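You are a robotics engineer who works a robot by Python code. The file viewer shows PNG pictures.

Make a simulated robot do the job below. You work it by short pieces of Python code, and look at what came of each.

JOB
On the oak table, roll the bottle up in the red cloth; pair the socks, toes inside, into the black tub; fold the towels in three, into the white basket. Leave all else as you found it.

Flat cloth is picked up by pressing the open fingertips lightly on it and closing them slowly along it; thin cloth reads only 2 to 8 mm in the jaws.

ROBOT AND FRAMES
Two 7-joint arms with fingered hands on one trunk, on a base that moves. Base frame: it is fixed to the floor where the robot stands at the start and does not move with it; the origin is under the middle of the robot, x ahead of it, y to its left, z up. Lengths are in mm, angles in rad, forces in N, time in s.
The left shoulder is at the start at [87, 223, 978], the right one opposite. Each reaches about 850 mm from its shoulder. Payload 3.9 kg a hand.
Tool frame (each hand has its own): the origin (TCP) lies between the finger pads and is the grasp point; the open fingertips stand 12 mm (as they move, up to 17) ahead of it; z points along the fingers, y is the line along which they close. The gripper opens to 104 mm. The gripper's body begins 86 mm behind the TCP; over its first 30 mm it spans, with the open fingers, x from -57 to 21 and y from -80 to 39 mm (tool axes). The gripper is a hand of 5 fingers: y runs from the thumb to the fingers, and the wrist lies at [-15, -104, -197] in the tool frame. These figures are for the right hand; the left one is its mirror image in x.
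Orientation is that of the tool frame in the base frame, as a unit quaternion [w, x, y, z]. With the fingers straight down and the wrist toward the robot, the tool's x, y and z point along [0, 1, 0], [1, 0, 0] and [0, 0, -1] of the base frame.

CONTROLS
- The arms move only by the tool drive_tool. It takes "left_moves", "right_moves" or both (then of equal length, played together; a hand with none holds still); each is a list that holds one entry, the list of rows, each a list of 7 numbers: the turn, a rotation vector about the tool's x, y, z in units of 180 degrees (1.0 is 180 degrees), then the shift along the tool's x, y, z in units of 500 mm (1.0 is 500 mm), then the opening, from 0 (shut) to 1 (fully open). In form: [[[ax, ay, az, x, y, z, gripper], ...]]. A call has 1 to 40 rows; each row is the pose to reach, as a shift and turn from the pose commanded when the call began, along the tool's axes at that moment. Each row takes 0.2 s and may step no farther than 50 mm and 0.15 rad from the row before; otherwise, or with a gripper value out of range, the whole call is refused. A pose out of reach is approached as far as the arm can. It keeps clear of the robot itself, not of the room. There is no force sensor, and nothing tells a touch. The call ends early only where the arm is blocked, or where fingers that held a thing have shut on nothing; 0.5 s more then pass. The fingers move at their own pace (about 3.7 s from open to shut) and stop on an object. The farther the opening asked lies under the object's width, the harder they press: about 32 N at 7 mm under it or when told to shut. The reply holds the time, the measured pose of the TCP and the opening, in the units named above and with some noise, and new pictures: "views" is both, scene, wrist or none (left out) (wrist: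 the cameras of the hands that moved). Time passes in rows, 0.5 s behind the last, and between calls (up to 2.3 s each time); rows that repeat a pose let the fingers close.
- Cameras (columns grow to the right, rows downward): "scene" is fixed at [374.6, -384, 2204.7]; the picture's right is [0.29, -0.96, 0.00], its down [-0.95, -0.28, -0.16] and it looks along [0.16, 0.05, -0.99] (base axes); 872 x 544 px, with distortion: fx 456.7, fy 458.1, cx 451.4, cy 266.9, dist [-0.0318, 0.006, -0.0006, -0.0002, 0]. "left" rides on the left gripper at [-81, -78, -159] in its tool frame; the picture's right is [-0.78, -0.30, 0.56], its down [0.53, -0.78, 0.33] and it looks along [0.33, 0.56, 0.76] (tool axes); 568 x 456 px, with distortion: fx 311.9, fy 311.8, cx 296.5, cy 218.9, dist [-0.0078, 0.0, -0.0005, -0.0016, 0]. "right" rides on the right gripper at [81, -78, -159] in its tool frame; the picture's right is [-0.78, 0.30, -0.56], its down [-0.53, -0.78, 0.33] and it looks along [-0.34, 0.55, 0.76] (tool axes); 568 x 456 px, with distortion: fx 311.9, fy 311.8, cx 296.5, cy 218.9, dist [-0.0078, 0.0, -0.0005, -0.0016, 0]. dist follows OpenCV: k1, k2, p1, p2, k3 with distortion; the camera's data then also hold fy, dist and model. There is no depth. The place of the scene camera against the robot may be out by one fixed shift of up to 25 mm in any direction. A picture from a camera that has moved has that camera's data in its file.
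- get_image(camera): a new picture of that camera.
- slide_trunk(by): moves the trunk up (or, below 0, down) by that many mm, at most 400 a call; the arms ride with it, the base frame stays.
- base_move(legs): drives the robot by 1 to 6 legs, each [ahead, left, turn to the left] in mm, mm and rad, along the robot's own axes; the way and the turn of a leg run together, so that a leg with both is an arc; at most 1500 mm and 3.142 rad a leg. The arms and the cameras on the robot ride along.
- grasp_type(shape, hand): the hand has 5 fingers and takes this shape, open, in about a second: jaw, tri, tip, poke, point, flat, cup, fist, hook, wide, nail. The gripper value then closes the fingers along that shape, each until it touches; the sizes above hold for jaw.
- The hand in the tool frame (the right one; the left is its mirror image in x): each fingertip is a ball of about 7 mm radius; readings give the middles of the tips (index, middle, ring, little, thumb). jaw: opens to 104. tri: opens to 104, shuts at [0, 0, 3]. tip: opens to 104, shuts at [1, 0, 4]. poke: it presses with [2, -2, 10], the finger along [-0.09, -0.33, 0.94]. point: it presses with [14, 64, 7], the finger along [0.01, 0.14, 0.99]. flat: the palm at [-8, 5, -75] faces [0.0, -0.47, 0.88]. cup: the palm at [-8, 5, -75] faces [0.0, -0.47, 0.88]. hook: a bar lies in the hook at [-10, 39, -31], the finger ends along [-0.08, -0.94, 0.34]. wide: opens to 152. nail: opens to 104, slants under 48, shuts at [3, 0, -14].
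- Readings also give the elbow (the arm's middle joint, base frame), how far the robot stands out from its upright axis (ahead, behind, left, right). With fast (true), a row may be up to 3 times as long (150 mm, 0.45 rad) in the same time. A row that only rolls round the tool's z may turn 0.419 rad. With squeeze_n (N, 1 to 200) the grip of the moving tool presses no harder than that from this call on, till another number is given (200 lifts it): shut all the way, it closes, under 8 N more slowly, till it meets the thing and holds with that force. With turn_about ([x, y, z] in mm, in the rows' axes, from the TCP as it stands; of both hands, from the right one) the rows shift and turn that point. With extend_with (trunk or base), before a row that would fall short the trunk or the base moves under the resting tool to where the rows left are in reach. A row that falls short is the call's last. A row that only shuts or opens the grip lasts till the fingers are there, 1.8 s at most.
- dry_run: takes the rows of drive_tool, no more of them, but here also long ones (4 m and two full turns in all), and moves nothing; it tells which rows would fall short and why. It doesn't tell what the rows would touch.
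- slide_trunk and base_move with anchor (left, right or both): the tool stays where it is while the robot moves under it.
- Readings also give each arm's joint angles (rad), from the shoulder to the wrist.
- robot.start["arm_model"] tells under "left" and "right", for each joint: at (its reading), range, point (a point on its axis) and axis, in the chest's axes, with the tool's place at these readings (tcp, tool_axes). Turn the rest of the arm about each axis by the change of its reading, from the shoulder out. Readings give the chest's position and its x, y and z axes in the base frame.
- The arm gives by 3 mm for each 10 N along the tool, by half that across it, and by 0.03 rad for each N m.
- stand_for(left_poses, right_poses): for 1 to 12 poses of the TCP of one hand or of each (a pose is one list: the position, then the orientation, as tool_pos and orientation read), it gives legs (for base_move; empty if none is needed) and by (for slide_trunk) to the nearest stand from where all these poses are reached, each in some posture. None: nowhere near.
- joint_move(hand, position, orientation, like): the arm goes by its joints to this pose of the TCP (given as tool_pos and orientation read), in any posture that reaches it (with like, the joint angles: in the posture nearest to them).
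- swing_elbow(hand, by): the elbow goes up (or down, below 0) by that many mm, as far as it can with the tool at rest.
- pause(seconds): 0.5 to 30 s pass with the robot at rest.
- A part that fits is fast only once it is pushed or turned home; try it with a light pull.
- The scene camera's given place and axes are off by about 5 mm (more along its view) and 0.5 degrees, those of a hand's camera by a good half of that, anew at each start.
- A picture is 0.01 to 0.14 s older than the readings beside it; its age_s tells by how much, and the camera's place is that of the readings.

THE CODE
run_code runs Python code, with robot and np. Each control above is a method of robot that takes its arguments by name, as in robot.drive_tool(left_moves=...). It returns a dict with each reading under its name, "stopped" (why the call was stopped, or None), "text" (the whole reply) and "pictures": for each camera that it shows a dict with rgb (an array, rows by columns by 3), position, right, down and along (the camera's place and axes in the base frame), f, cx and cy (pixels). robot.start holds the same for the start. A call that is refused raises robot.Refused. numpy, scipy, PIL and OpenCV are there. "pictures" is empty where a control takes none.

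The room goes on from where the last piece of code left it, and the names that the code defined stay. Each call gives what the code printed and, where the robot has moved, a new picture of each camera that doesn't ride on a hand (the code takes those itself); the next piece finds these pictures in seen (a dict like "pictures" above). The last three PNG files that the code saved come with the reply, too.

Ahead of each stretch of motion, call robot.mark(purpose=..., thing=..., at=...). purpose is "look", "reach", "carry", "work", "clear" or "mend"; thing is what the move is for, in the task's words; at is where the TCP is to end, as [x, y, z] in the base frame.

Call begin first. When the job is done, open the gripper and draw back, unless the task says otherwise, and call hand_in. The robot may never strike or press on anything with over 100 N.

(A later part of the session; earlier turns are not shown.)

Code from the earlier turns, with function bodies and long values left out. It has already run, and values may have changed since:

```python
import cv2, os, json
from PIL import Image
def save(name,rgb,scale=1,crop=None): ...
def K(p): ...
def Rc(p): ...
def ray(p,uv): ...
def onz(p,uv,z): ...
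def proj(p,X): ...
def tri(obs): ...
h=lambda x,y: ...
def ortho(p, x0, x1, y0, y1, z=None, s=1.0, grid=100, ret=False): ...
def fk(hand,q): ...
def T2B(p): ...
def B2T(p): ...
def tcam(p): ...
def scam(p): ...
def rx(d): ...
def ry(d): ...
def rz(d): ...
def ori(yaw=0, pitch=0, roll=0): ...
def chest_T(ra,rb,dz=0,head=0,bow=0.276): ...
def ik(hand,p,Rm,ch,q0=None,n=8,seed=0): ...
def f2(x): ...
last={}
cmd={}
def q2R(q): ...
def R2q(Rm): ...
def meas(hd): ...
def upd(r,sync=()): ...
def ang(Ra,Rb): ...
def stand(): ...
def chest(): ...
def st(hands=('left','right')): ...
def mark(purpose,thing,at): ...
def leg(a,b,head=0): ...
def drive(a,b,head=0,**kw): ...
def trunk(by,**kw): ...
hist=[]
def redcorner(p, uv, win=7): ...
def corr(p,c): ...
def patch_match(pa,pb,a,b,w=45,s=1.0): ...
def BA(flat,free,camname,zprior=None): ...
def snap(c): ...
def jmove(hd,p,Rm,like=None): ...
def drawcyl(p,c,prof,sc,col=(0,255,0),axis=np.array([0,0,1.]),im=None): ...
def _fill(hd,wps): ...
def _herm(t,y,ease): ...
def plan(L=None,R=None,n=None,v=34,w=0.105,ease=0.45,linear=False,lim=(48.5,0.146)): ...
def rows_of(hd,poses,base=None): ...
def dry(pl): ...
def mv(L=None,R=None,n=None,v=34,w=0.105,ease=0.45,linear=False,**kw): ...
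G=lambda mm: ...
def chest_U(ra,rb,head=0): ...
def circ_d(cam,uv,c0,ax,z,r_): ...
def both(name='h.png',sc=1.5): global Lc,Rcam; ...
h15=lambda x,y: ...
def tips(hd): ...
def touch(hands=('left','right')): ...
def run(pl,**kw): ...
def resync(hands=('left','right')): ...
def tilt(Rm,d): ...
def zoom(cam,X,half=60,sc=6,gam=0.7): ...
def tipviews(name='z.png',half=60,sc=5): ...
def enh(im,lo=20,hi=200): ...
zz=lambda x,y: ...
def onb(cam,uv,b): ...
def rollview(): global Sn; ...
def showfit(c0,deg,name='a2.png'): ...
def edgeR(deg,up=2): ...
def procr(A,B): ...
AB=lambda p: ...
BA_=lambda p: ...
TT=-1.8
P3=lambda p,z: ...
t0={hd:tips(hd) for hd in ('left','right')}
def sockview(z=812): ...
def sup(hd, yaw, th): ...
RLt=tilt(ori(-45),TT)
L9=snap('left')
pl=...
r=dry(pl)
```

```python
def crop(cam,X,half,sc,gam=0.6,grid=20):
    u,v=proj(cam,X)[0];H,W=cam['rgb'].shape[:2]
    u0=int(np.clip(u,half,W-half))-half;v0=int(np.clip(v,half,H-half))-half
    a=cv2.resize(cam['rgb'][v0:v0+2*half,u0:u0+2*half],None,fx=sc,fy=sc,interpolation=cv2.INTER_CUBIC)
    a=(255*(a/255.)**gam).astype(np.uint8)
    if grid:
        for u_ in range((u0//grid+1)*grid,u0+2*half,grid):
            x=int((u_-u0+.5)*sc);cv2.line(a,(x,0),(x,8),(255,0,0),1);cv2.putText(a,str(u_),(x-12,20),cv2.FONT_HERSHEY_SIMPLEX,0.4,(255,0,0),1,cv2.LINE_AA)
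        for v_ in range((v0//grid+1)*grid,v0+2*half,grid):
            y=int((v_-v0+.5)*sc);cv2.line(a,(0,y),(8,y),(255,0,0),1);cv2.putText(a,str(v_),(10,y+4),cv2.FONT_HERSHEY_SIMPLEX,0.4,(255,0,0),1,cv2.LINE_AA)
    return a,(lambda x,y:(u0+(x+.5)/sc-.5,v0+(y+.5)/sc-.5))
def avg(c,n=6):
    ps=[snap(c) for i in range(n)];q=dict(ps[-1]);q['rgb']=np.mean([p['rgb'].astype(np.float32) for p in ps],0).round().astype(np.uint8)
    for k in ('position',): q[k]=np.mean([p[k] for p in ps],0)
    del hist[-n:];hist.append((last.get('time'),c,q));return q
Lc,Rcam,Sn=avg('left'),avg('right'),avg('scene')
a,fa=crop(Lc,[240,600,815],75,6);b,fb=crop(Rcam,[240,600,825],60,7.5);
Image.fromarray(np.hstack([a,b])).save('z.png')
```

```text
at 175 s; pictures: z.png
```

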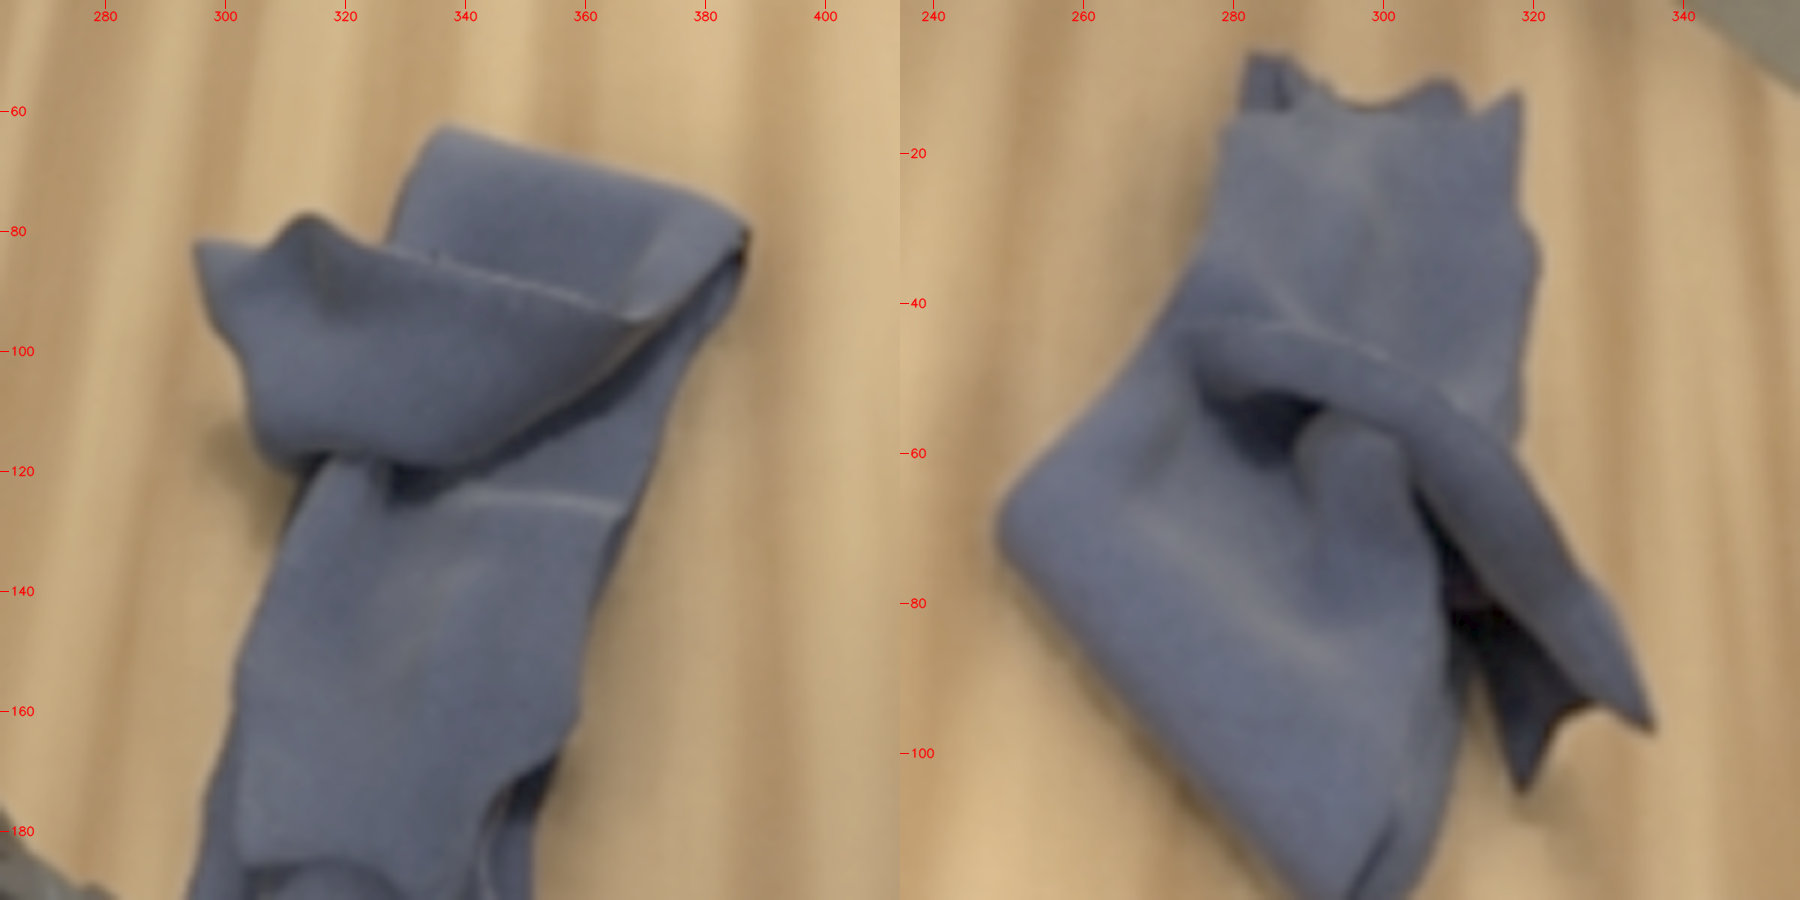

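```python
print('tips B',tri([(Lc,fa(195,242)),(Rcam,fb(1657-900,733))]),tri([(Lc,fa(308,213)),(Rcam,fb(1522-900,795))]))
print('fold ends',tri([(Lc,fa(445,127)),(Rcam,fb(1350-900,915))]),tri([(Lc,fa(750,232)),(Rcam,fb(998-900,515))]))
print('tipsA',tri([(Lc,fa(245,866)),(Rcam,fb(1520-900,92))]))
resync()
pf=np.array([221,545.]);RRf=tilt(ori(54),-5)
mark('reach','socks',P3(pf,812))
pl=plan(R=[([205,470,900],tilt(ori(56),-3),G(48)),(P3(pf-[3,4],850),RRf,G(48)),(P3(pf,811.5),RRf,G(48))],v=[32,22,9])
r=dry(pl)
if 'every row' in r['text']:
    run(pl);t0['right']=tips('right');touch(['right']);both()
    Image.fromarray(np.hstack([zoom(Lc,[230,570,815],75,5),zoom(Rcam,cmd['right'][0],125,3)])).save('z.png')
```

```text
tips B (array([296.2, 542.8, 844.1]), [0.1, 0.1]) (array([274.4, 526.6, 830.5]), [0.0, 0.0])
fold ends (array([245.7, 493.7, 817.5]), [0.1, 0.1]) (array([175.6, 551.4, 811.9]), [0.2, 0.2])
tipsA (array([271.1, 714.3, 839.5]), [0.3, 0.3])
16 rows; dry: every row is in reach
right fingertips at the last pose, as now bent (base frame): [[833.0, 429.0, 810.0], [845.0, 417.0, 810.0], [856.0, 404.0, 814.0], [868.0, 395.0, 827.0], [784.0, 375.0, 805.0]]
right cmd z 811.5 dp [1.  1.6 4.3] drot [-0.008 -0.004 -0.003] w 47.6 dtips z [0. 0. 0. 0. 0.] y [0. 0. 0. 0. 0.]
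at 179 s; pictures: scene, h.png, z.png
```

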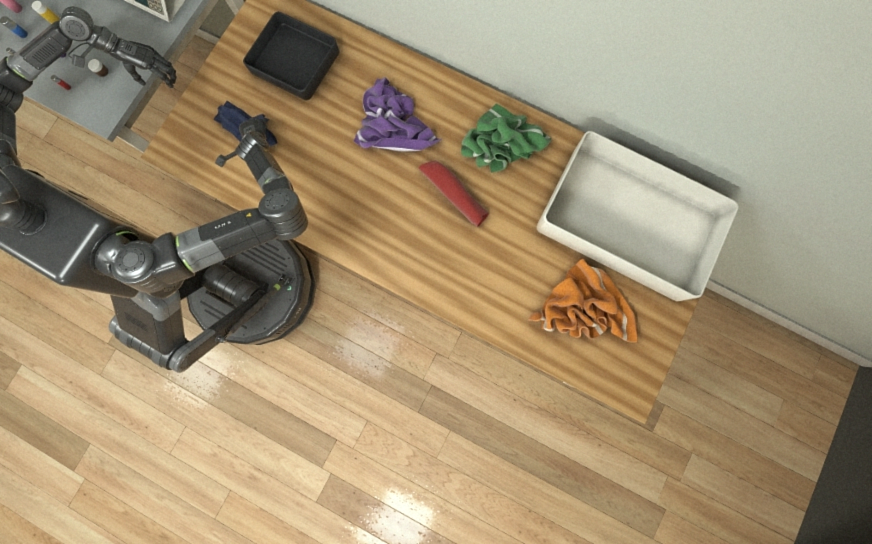

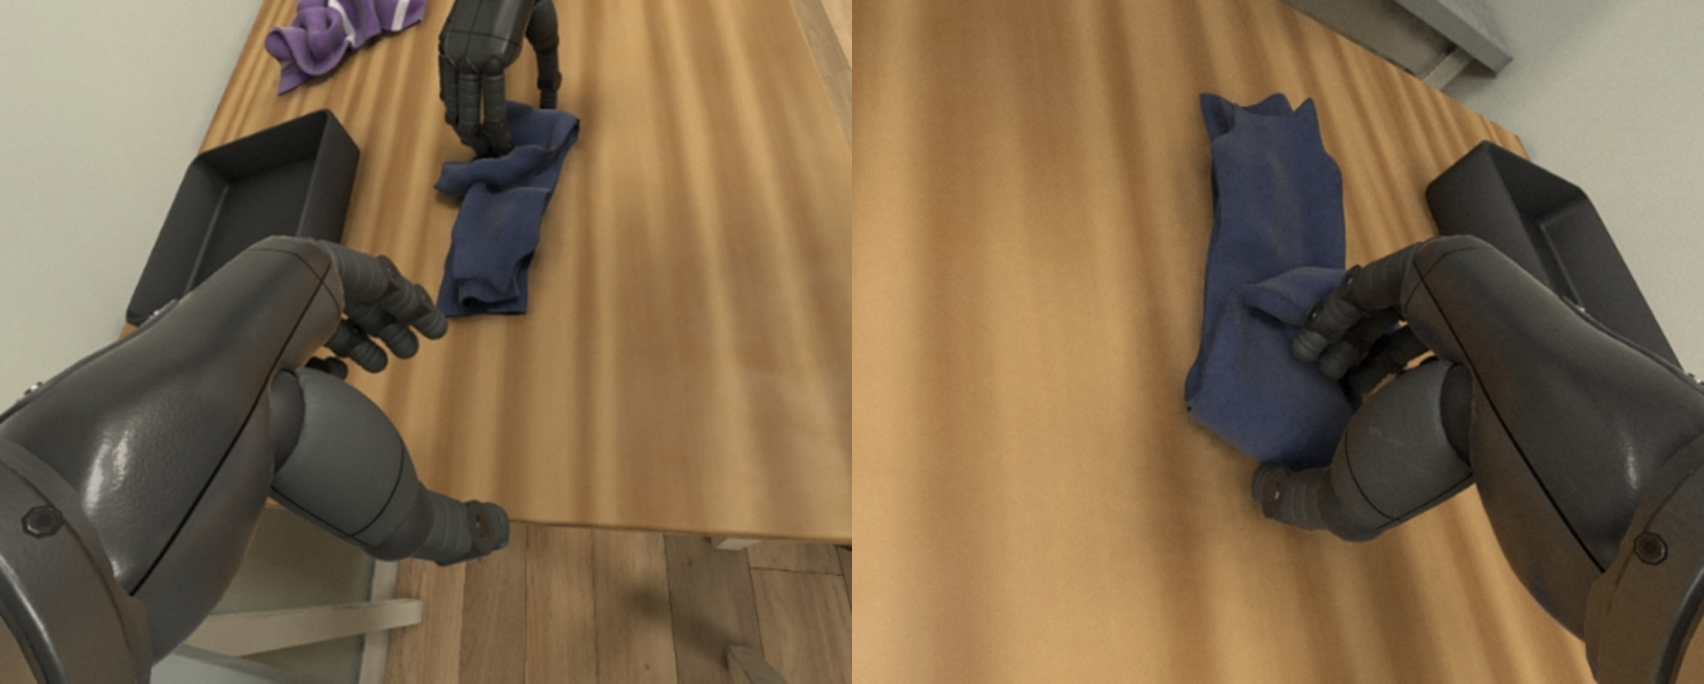

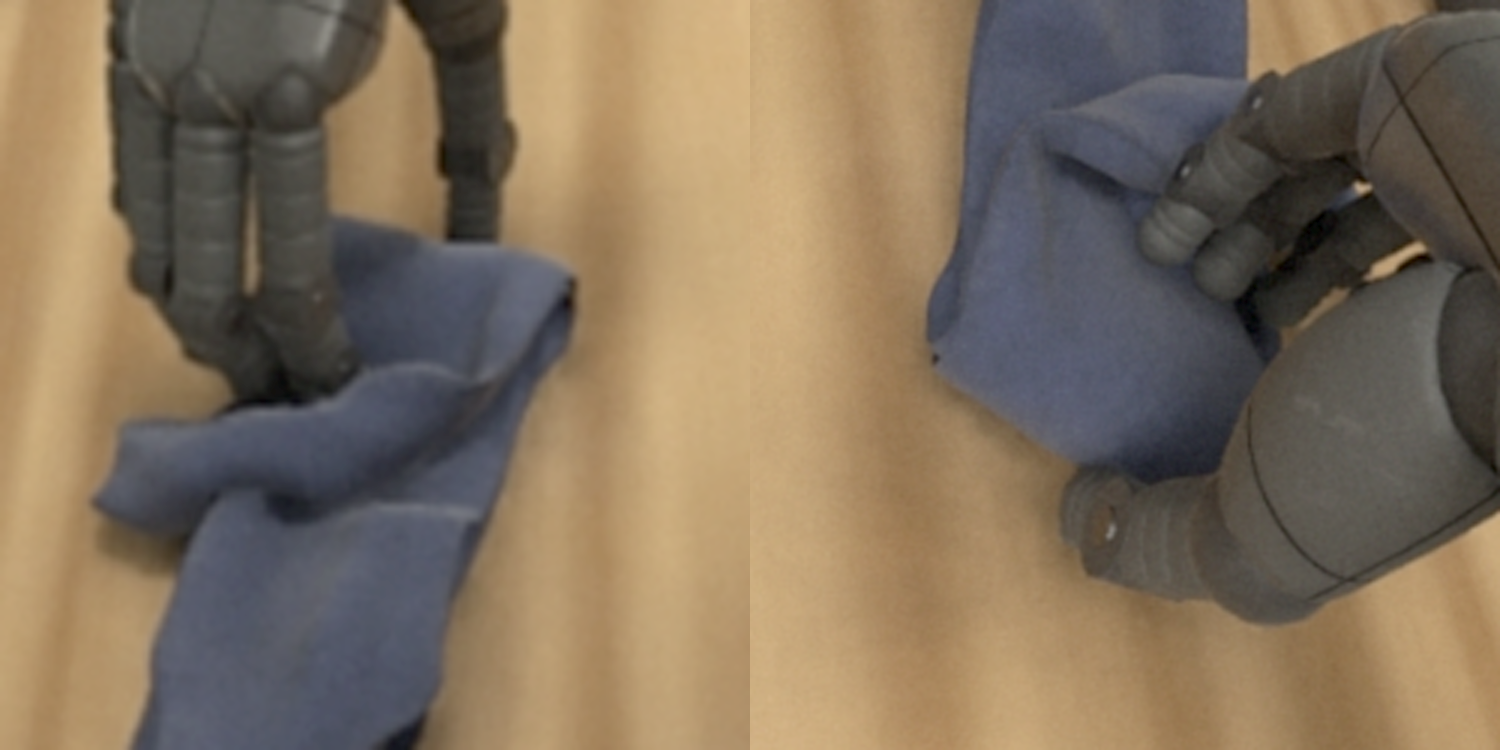

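```python
st()
print(cmd)
import inspect
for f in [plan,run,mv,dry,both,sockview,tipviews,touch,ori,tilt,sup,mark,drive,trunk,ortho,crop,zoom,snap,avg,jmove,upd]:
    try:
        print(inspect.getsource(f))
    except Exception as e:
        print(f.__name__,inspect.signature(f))
both()
```

```text
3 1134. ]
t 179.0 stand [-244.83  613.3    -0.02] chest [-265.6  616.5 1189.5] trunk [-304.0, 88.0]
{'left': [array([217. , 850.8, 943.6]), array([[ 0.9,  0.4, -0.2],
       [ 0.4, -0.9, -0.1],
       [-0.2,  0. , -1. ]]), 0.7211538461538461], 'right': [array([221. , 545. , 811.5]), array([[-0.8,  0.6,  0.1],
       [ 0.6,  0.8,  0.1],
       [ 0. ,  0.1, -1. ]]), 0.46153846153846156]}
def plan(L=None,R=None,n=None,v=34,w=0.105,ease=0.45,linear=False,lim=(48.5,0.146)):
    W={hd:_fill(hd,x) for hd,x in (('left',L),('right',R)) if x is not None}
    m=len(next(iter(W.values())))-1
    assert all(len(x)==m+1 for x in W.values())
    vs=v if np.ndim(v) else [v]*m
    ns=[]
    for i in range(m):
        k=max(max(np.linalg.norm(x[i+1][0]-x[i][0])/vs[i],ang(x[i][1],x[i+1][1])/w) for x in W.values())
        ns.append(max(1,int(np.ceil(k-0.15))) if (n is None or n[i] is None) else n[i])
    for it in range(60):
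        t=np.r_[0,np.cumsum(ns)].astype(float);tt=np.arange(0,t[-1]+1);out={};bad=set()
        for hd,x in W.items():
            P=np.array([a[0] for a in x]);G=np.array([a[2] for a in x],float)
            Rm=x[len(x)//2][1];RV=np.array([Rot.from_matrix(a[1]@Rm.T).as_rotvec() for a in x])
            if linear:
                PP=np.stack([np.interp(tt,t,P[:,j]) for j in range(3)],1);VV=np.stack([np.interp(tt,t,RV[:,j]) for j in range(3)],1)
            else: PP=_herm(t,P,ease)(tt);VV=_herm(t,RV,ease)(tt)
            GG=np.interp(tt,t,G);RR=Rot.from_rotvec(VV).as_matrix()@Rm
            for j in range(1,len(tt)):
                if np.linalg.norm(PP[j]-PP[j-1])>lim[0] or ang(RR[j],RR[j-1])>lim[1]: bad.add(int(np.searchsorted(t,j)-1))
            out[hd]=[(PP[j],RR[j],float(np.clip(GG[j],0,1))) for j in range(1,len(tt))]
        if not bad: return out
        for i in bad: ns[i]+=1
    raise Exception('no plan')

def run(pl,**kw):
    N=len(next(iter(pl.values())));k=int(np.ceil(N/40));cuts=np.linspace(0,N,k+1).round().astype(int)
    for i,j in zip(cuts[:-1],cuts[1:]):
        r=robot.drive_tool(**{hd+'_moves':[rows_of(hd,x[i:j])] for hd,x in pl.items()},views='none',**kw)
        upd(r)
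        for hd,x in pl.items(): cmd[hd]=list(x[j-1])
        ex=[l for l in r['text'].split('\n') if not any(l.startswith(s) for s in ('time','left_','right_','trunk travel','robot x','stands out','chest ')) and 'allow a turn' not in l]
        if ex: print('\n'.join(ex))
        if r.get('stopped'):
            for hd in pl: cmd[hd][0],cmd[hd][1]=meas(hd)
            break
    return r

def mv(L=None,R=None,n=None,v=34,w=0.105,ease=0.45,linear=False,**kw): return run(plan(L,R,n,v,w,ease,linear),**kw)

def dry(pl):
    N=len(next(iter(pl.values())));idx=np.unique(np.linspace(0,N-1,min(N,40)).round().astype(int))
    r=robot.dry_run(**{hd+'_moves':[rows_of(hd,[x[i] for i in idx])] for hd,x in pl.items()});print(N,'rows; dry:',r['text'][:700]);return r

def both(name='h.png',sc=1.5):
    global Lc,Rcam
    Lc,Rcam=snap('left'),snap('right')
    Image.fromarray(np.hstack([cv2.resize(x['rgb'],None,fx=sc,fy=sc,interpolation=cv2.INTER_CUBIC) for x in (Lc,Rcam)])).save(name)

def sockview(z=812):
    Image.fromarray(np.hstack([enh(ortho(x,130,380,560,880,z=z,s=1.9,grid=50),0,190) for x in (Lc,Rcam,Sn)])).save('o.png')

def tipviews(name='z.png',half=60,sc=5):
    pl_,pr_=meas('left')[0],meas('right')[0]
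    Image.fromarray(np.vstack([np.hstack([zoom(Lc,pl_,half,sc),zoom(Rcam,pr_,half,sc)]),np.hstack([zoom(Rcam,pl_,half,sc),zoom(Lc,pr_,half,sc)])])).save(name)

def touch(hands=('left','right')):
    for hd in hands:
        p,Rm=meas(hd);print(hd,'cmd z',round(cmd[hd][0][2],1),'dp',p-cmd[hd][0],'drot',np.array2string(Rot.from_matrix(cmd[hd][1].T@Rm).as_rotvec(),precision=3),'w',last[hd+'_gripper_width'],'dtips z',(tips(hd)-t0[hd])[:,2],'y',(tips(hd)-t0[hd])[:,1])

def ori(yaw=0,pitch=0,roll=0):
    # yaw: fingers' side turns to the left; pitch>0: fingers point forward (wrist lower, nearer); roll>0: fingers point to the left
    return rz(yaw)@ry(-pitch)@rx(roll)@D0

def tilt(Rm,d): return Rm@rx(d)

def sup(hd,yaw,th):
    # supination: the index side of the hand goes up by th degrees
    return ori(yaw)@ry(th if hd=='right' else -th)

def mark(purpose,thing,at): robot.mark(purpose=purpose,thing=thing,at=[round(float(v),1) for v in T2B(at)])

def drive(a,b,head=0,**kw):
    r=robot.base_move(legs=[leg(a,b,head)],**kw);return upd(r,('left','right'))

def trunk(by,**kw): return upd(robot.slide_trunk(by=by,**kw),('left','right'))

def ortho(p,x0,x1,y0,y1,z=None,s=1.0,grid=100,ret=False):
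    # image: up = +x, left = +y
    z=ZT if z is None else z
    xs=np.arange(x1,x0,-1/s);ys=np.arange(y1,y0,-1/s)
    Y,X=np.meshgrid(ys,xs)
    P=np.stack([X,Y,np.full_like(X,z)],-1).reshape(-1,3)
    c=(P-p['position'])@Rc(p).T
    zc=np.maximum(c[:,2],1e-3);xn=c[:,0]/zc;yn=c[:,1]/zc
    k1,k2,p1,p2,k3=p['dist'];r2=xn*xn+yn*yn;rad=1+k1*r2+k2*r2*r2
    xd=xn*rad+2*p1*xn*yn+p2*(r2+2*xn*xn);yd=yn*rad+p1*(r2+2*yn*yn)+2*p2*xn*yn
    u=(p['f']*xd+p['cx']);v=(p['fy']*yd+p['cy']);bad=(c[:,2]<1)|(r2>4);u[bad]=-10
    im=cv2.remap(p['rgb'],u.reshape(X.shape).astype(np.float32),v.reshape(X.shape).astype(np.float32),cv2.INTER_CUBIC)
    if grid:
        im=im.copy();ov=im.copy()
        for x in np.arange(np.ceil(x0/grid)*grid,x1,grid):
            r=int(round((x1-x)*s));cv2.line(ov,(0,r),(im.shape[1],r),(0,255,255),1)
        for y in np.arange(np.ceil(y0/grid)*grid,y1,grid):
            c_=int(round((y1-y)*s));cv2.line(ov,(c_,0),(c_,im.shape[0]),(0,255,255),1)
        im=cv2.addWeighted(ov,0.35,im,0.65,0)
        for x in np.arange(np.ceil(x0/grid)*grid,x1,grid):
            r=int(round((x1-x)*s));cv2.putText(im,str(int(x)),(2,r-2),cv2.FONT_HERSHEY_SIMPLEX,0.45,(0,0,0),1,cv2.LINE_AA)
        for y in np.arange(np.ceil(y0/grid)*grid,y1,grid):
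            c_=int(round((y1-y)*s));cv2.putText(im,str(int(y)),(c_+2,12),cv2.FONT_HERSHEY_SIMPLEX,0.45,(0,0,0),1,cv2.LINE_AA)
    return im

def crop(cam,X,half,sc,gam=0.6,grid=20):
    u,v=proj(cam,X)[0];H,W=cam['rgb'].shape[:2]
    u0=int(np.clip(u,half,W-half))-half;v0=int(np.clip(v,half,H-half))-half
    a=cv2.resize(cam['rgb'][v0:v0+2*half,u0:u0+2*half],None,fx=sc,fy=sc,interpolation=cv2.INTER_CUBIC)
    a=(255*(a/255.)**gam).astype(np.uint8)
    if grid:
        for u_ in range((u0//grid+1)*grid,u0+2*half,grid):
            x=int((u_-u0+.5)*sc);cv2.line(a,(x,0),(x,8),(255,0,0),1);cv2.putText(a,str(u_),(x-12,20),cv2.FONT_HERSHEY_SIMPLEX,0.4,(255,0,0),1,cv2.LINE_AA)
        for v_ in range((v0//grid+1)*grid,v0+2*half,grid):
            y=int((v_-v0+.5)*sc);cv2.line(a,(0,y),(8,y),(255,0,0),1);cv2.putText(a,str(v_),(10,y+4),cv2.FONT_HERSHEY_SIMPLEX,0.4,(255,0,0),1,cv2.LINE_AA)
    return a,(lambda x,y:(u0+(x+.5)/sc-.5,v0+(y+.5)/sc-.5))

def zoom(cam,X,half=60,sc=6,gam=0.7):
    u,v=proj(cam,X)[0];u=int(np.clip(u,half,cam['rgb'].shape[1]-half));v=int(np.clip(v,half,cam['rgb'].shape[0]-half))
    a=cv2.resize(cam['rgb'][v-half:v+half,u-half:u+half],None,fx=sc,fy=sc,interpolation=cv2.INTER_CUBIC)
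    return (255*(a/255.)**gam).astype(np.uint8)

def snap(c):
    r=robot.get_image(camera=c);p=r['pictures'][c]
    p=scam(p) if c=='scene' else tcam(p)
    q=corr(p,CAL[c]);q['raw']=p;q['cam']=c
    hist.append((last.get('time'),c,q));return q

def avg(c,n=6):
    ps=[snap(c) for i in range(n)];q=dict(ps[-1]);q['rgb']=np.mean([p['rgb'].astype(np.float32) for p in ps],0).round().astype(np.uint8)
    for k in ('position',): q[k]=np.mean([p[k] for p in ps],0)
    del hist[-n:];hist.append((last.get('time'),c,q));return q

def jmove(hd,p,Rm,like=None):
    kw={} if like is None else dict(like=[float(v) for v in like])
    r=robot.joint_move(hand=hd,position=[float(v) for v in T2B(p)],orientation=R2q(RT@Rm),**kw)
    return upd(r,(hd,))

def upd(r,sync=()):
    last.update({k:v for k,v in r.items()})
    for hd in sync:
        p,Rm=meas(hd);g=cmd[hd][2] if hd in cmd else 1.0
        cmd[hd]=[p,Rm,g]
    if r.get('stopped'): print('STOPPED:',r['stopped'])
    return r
at 179 s; pictures: h.png
```

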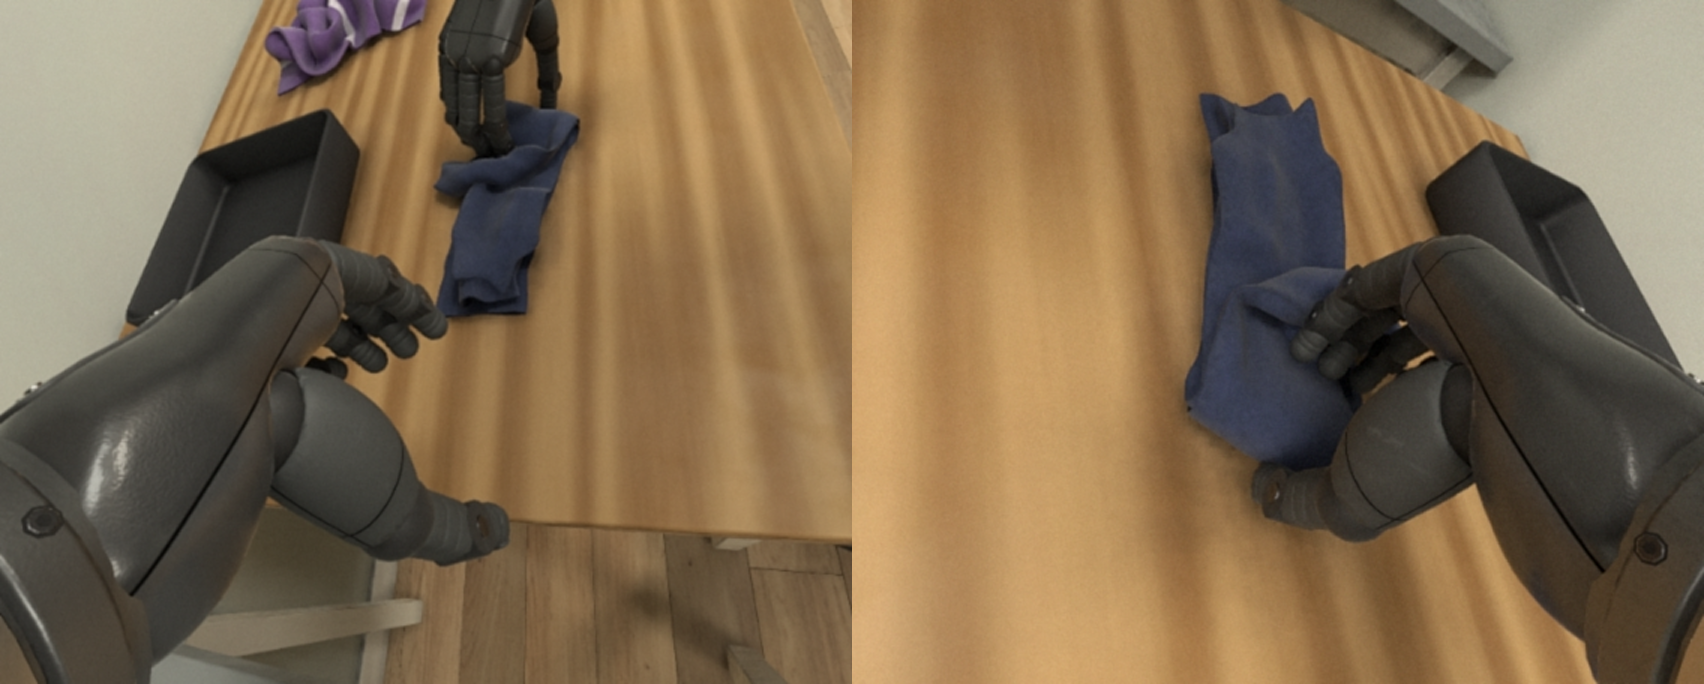

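```python
mark('work','socks',(221,545,813))
r=mv(R=[(np.array([221,545,813.]),None,G(4)),(None,None,0)],n=[12,1],linear=True)
print(last['right_gripper_width'], meas('right')[0])
both()
Image.fromarray(np.hstack([zoom(Lc,(240,580,815),90,4.5),zoom(Rcam,(240,580,815),130,4.5*90/130)[:810,:810]])).save('z.png')
```

```text
10.5 [223.1 548.  816.8]
at 184 s; pictures: scene, h.png, z.png
```

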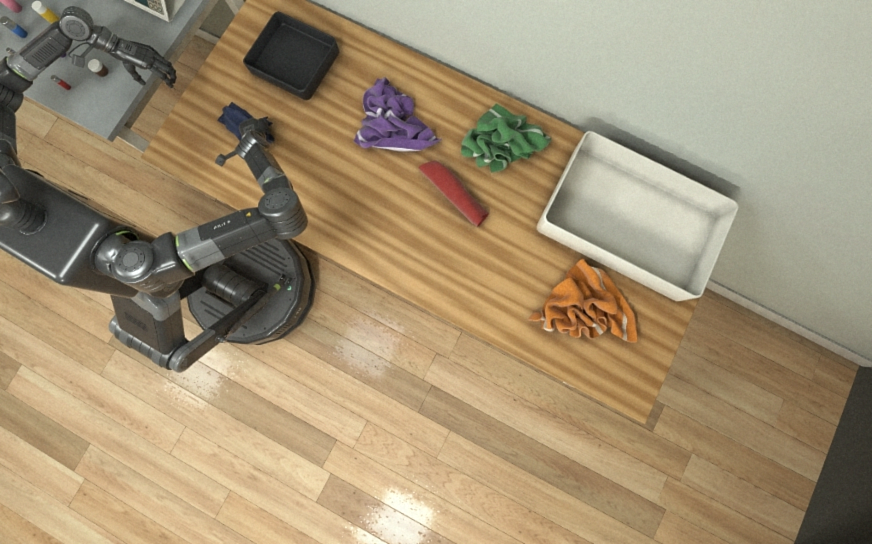

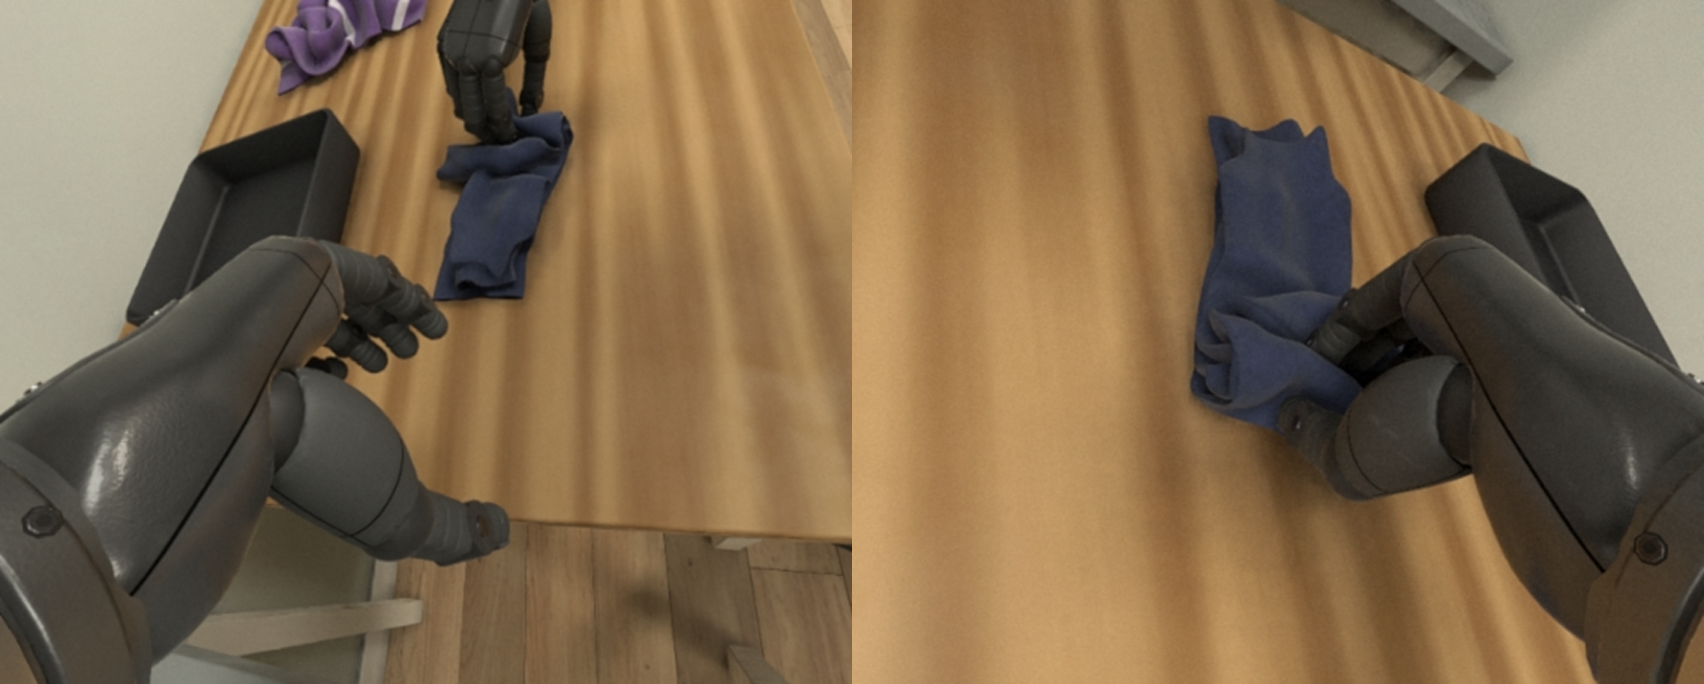

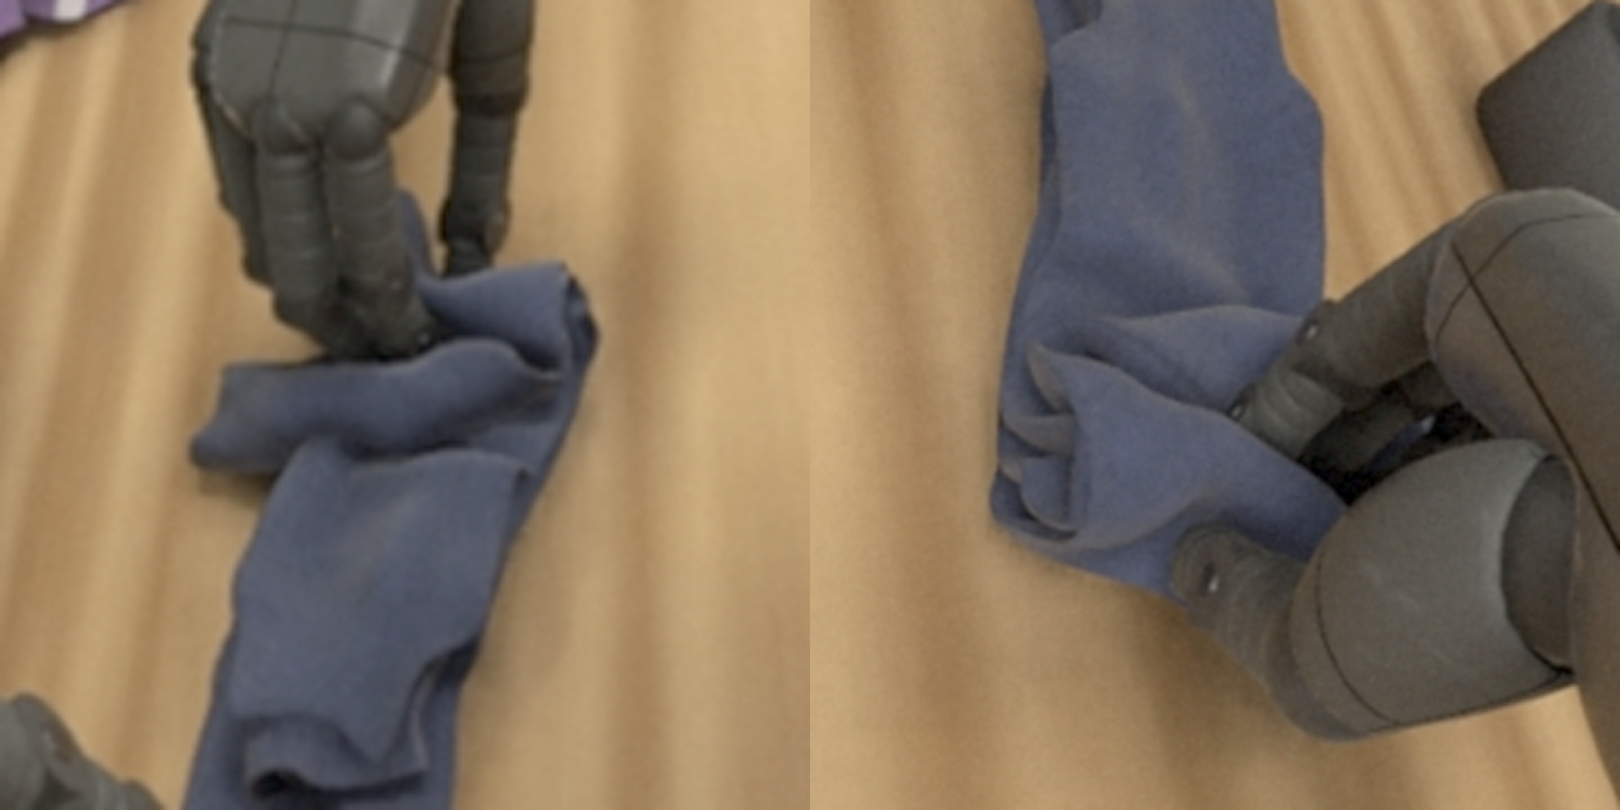

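```python
st();print(last['right_gripper_width'],cmd['right'])
pl=plan(R=[(np.array([226,562,870.]),tilt(ori(58),-3),0),(np.array([243,660,985.]),ori(70),0)],v=26)
r=dry(pl)
if 'every row' in r['text']:
    mark('work','socks',(243,660,985))
    run(pl)
    print(last['right_gripper_width'],meas('right')[0])
    both()
    Image.fromarray(np.hstack([zoom(Lc,(245,670,900),100,4),zoom(Rcam,(245,670,880),100,4)])).save('z.png')
```

```text
left p [217.4 851.6 943.1] dp [ 0.4  0.8 -0.5] dR 0.003 w 74.6 q [ 1.    0.98 -0.89  1.62  1.76 -1.3  -0.58] elb [ -49.4 1098.6 1089. ]
right p [223.1 548.  816.8] dp [2.1 3.  3.8] dR 0.011 w 10.5 q [ 1.42  0.67 -1.93  1.75  1.   -0.43  0.44] elb [  31.   199.8 1135. ]
t 183.3 stand [-244.83  613.3    -0.02] chest [-265.2  617.1 1189.5] trunk [-304.0, 88.0]
10.5 [array([221., 545., 813.]), array([[-0.8,  0.6,  0.1],
       [ 0.6,  0.8,  0.1],
       [ 0. ,  0.1, -1. ]]), 0.0]
9 rows; dry: every row is in reach
right fingertips at the last pose, as now bent (base frame): [[856.0, 525.0, 980.0], [870.0, 515.0, 981.0], [883.0, 504.0, 984.0], [895.0, 495.0, 997.0], [850.0, 508.0, 985.0]]
6.6 [243.4 659.6 984.5]
at 187 s; pictures: scene, h.png, z.png
```

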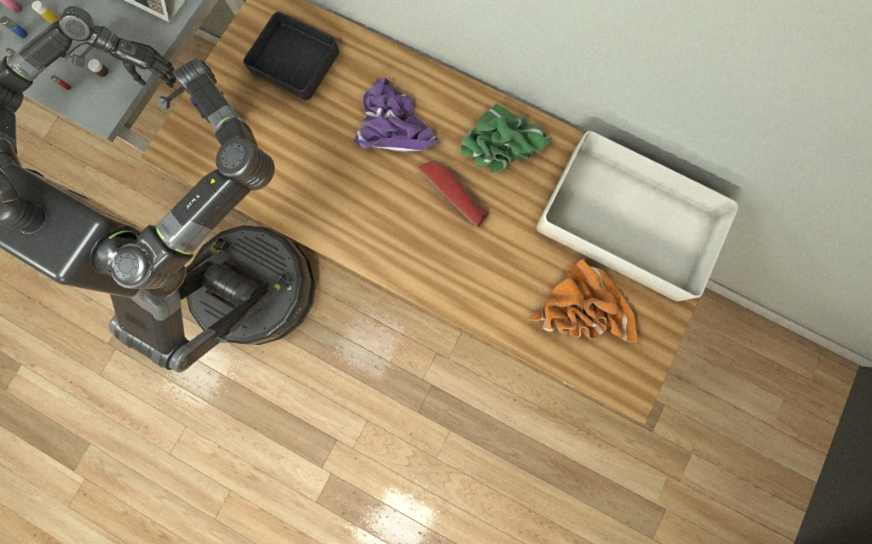

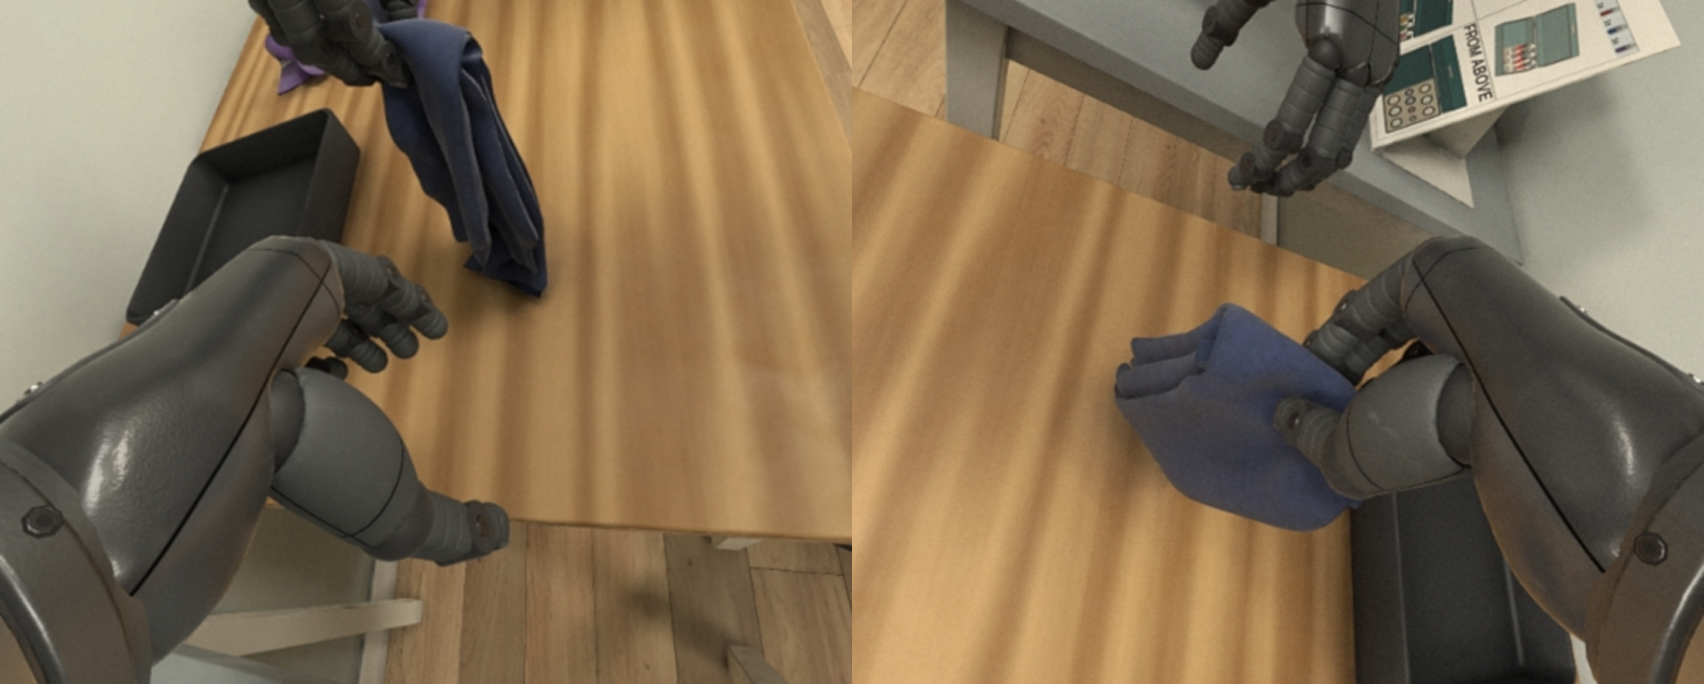

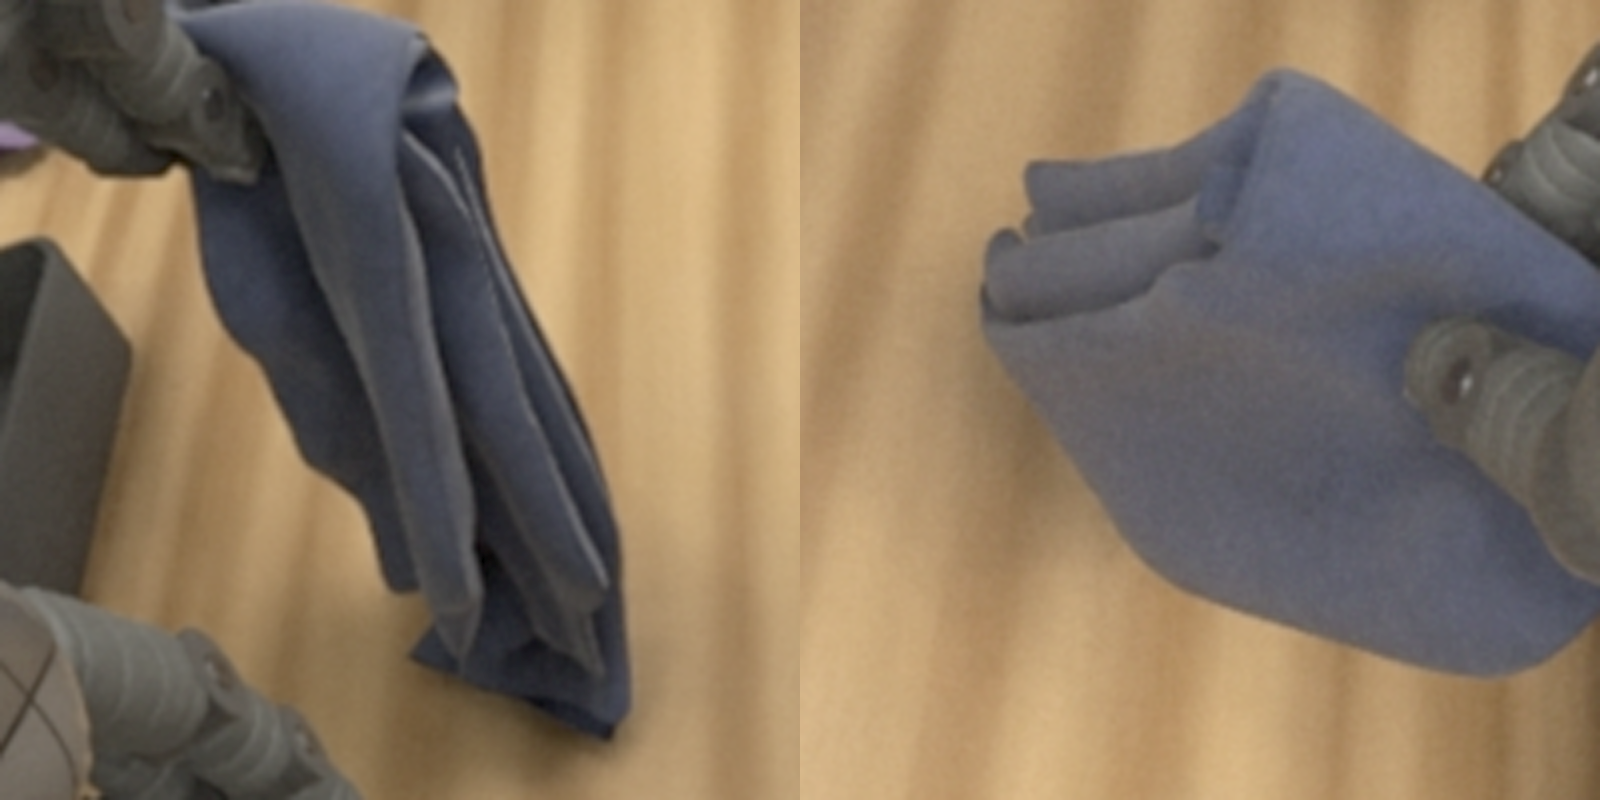

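```python
Sn=avg('scene');La=avg('left');Ra=avg('right')
print('cuff on table?',onz(La,h15(540,295),802),onz(La,h15(466,265),802)) if callable(h15) else print(h15)
a1,f1=crop(La,(545,615,850),100,4.5,gam=0.5)
a2,f2=crop(Sn,(545,615,850),64,4.5*100/64,gam=0.5)
Image.fromarray(np.hstack([a1,a2[:900,:900]])).save('z.png')
print({k:v for k,v in last.items() if 'out' in k or 'trunk' in k})
```

```text
cuff on table? [215.6 716.5 802. ] [280.7 676.9 802. ]
{'trunk travel left (down, up)': [-304.0, 88.0], 'stands out': [550.0, 360.0, 560.0, 390.0], "right joints allow a turn about the tool's z of": [3.142, -1.571], "left joints allow a turn about the tool's z of": [2.443, -3.491]}
at 187 s; pictures: z.png
```

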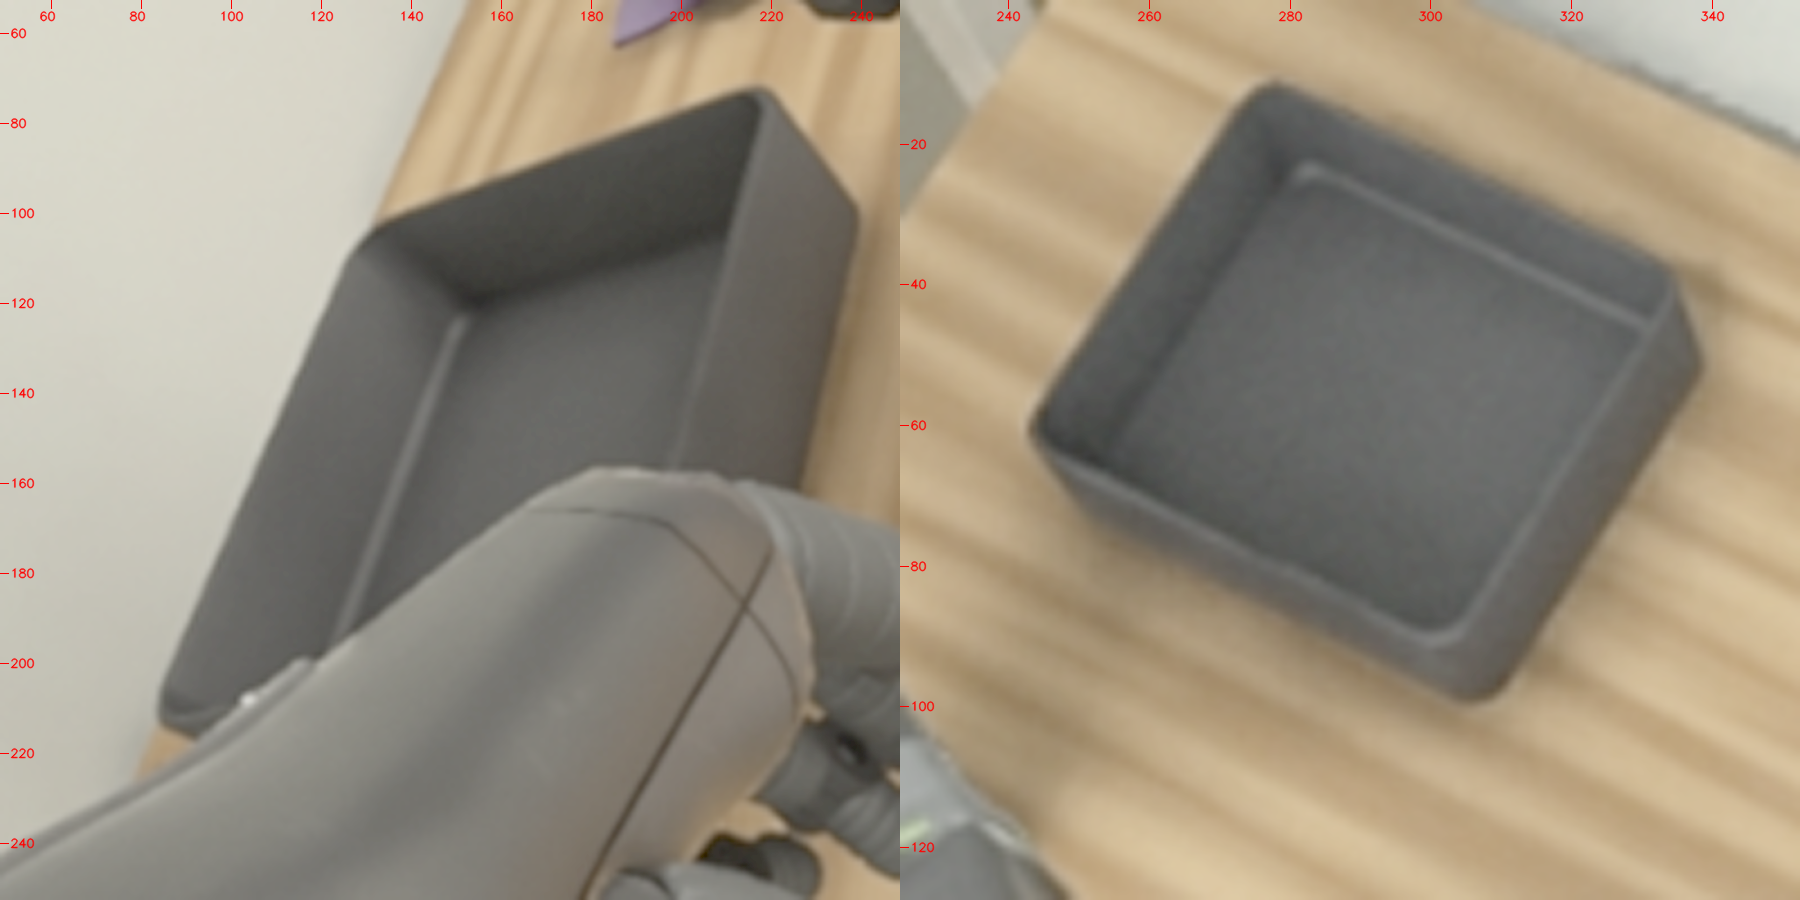

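```python
for nm,l,s in [('near right rim',(765,88),(545,645)),('far right rim',(358,243),(770,272)),('far left rim',(160,715),(368,85)),('floor far right',(468,312),(768,335))]:
    print(nm,tri([(La,f1(*l)),(Sn,f2(*s))]))
for z in (865,875): print(z,'near left rim',onz(Sn,f2(130,430),z))
print('floor far left',onz(Sn,f2(402,168),804))
print('near right bottom',onz(La,f1(858,215),800),onz(Sn,f2(590,700),800))
# sock bottom: ray from left cam, where does it come closest to the vertical below TCP
for uv in [(540,295),(466,265),(483,268),(533,272),(458,242)]:
    print(uv,[np.round(onz(La,h15(*uv),z),0) for z in (790,802,820,840)])
q0=last['right_joints'] if 'right_joints' in last else None
print([k for k in last.keys()])
```

```text
near right rim (array([426.3, 490.2, 861.7]), [2.5, 2.5])
far right rim (array([635.3, 495. , 861.7]), [0.8, 0.8])
far left rim (array([632.2, 714.7, 861.8]), [0.3, 0.3])
floor far right (array([622.5, 499.7, 820.1]), [4.1, 4.1])
865 near left rim [426.4 714.5 865. ]
875 near left rim [422.8 706.9 875. ]
floor far left [630.1 718.8 804. ]
near right bottom [431.3 488.4 800. ] [431.5 491.5 800. ]
(540, 295) [array([219., 709., 790.]), array([216., 717., 802.]), array([211., 727., 820.]), array([206., 739., 840.])]
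(466, 265) [array([286., 668., 790.]), array([281., 677., 802.]), array([272., 690., 820.]), array([263., 704., 840.])]
(483, 268) [array([270., 674., 790.]), array([265., 683., 802.]), array([257., 696., 820.]), array([249., 710., 840.])]
(533, 272) [array([225., 686., 790.]), array([221., 694., 802.]), array([217., 706., 820.]), array([211., 720., 840.])]
(458, 242) [array([296., 641., 790.]), array([290., 650., 802.]), array([282., 665., 820.]), array([272., 681., 840.])]
['stopped', 'text', 'time', 'left_tool_pos', 'left_orientation', 'left_gripper_width', 'left_shape', 'left_fingertips', 'left_joint angles', 'left_elbow', 'right_tool_pos', 'right_orientation', 'right_gripper_width', 'right_shape', 'right_fingertips', 'right_joint angles', 'right_elbow', 'trunk travel left (down, up)', 'robot x, y, heading', 'stands out', 'chest position', 'chest axes', 'pictures', 'arm_model', "right joints allow a turn about the tool's z of", "left joints allow a turn about the tool's z of"]
at 187 s; pictures: none, as the robot has not moved
```

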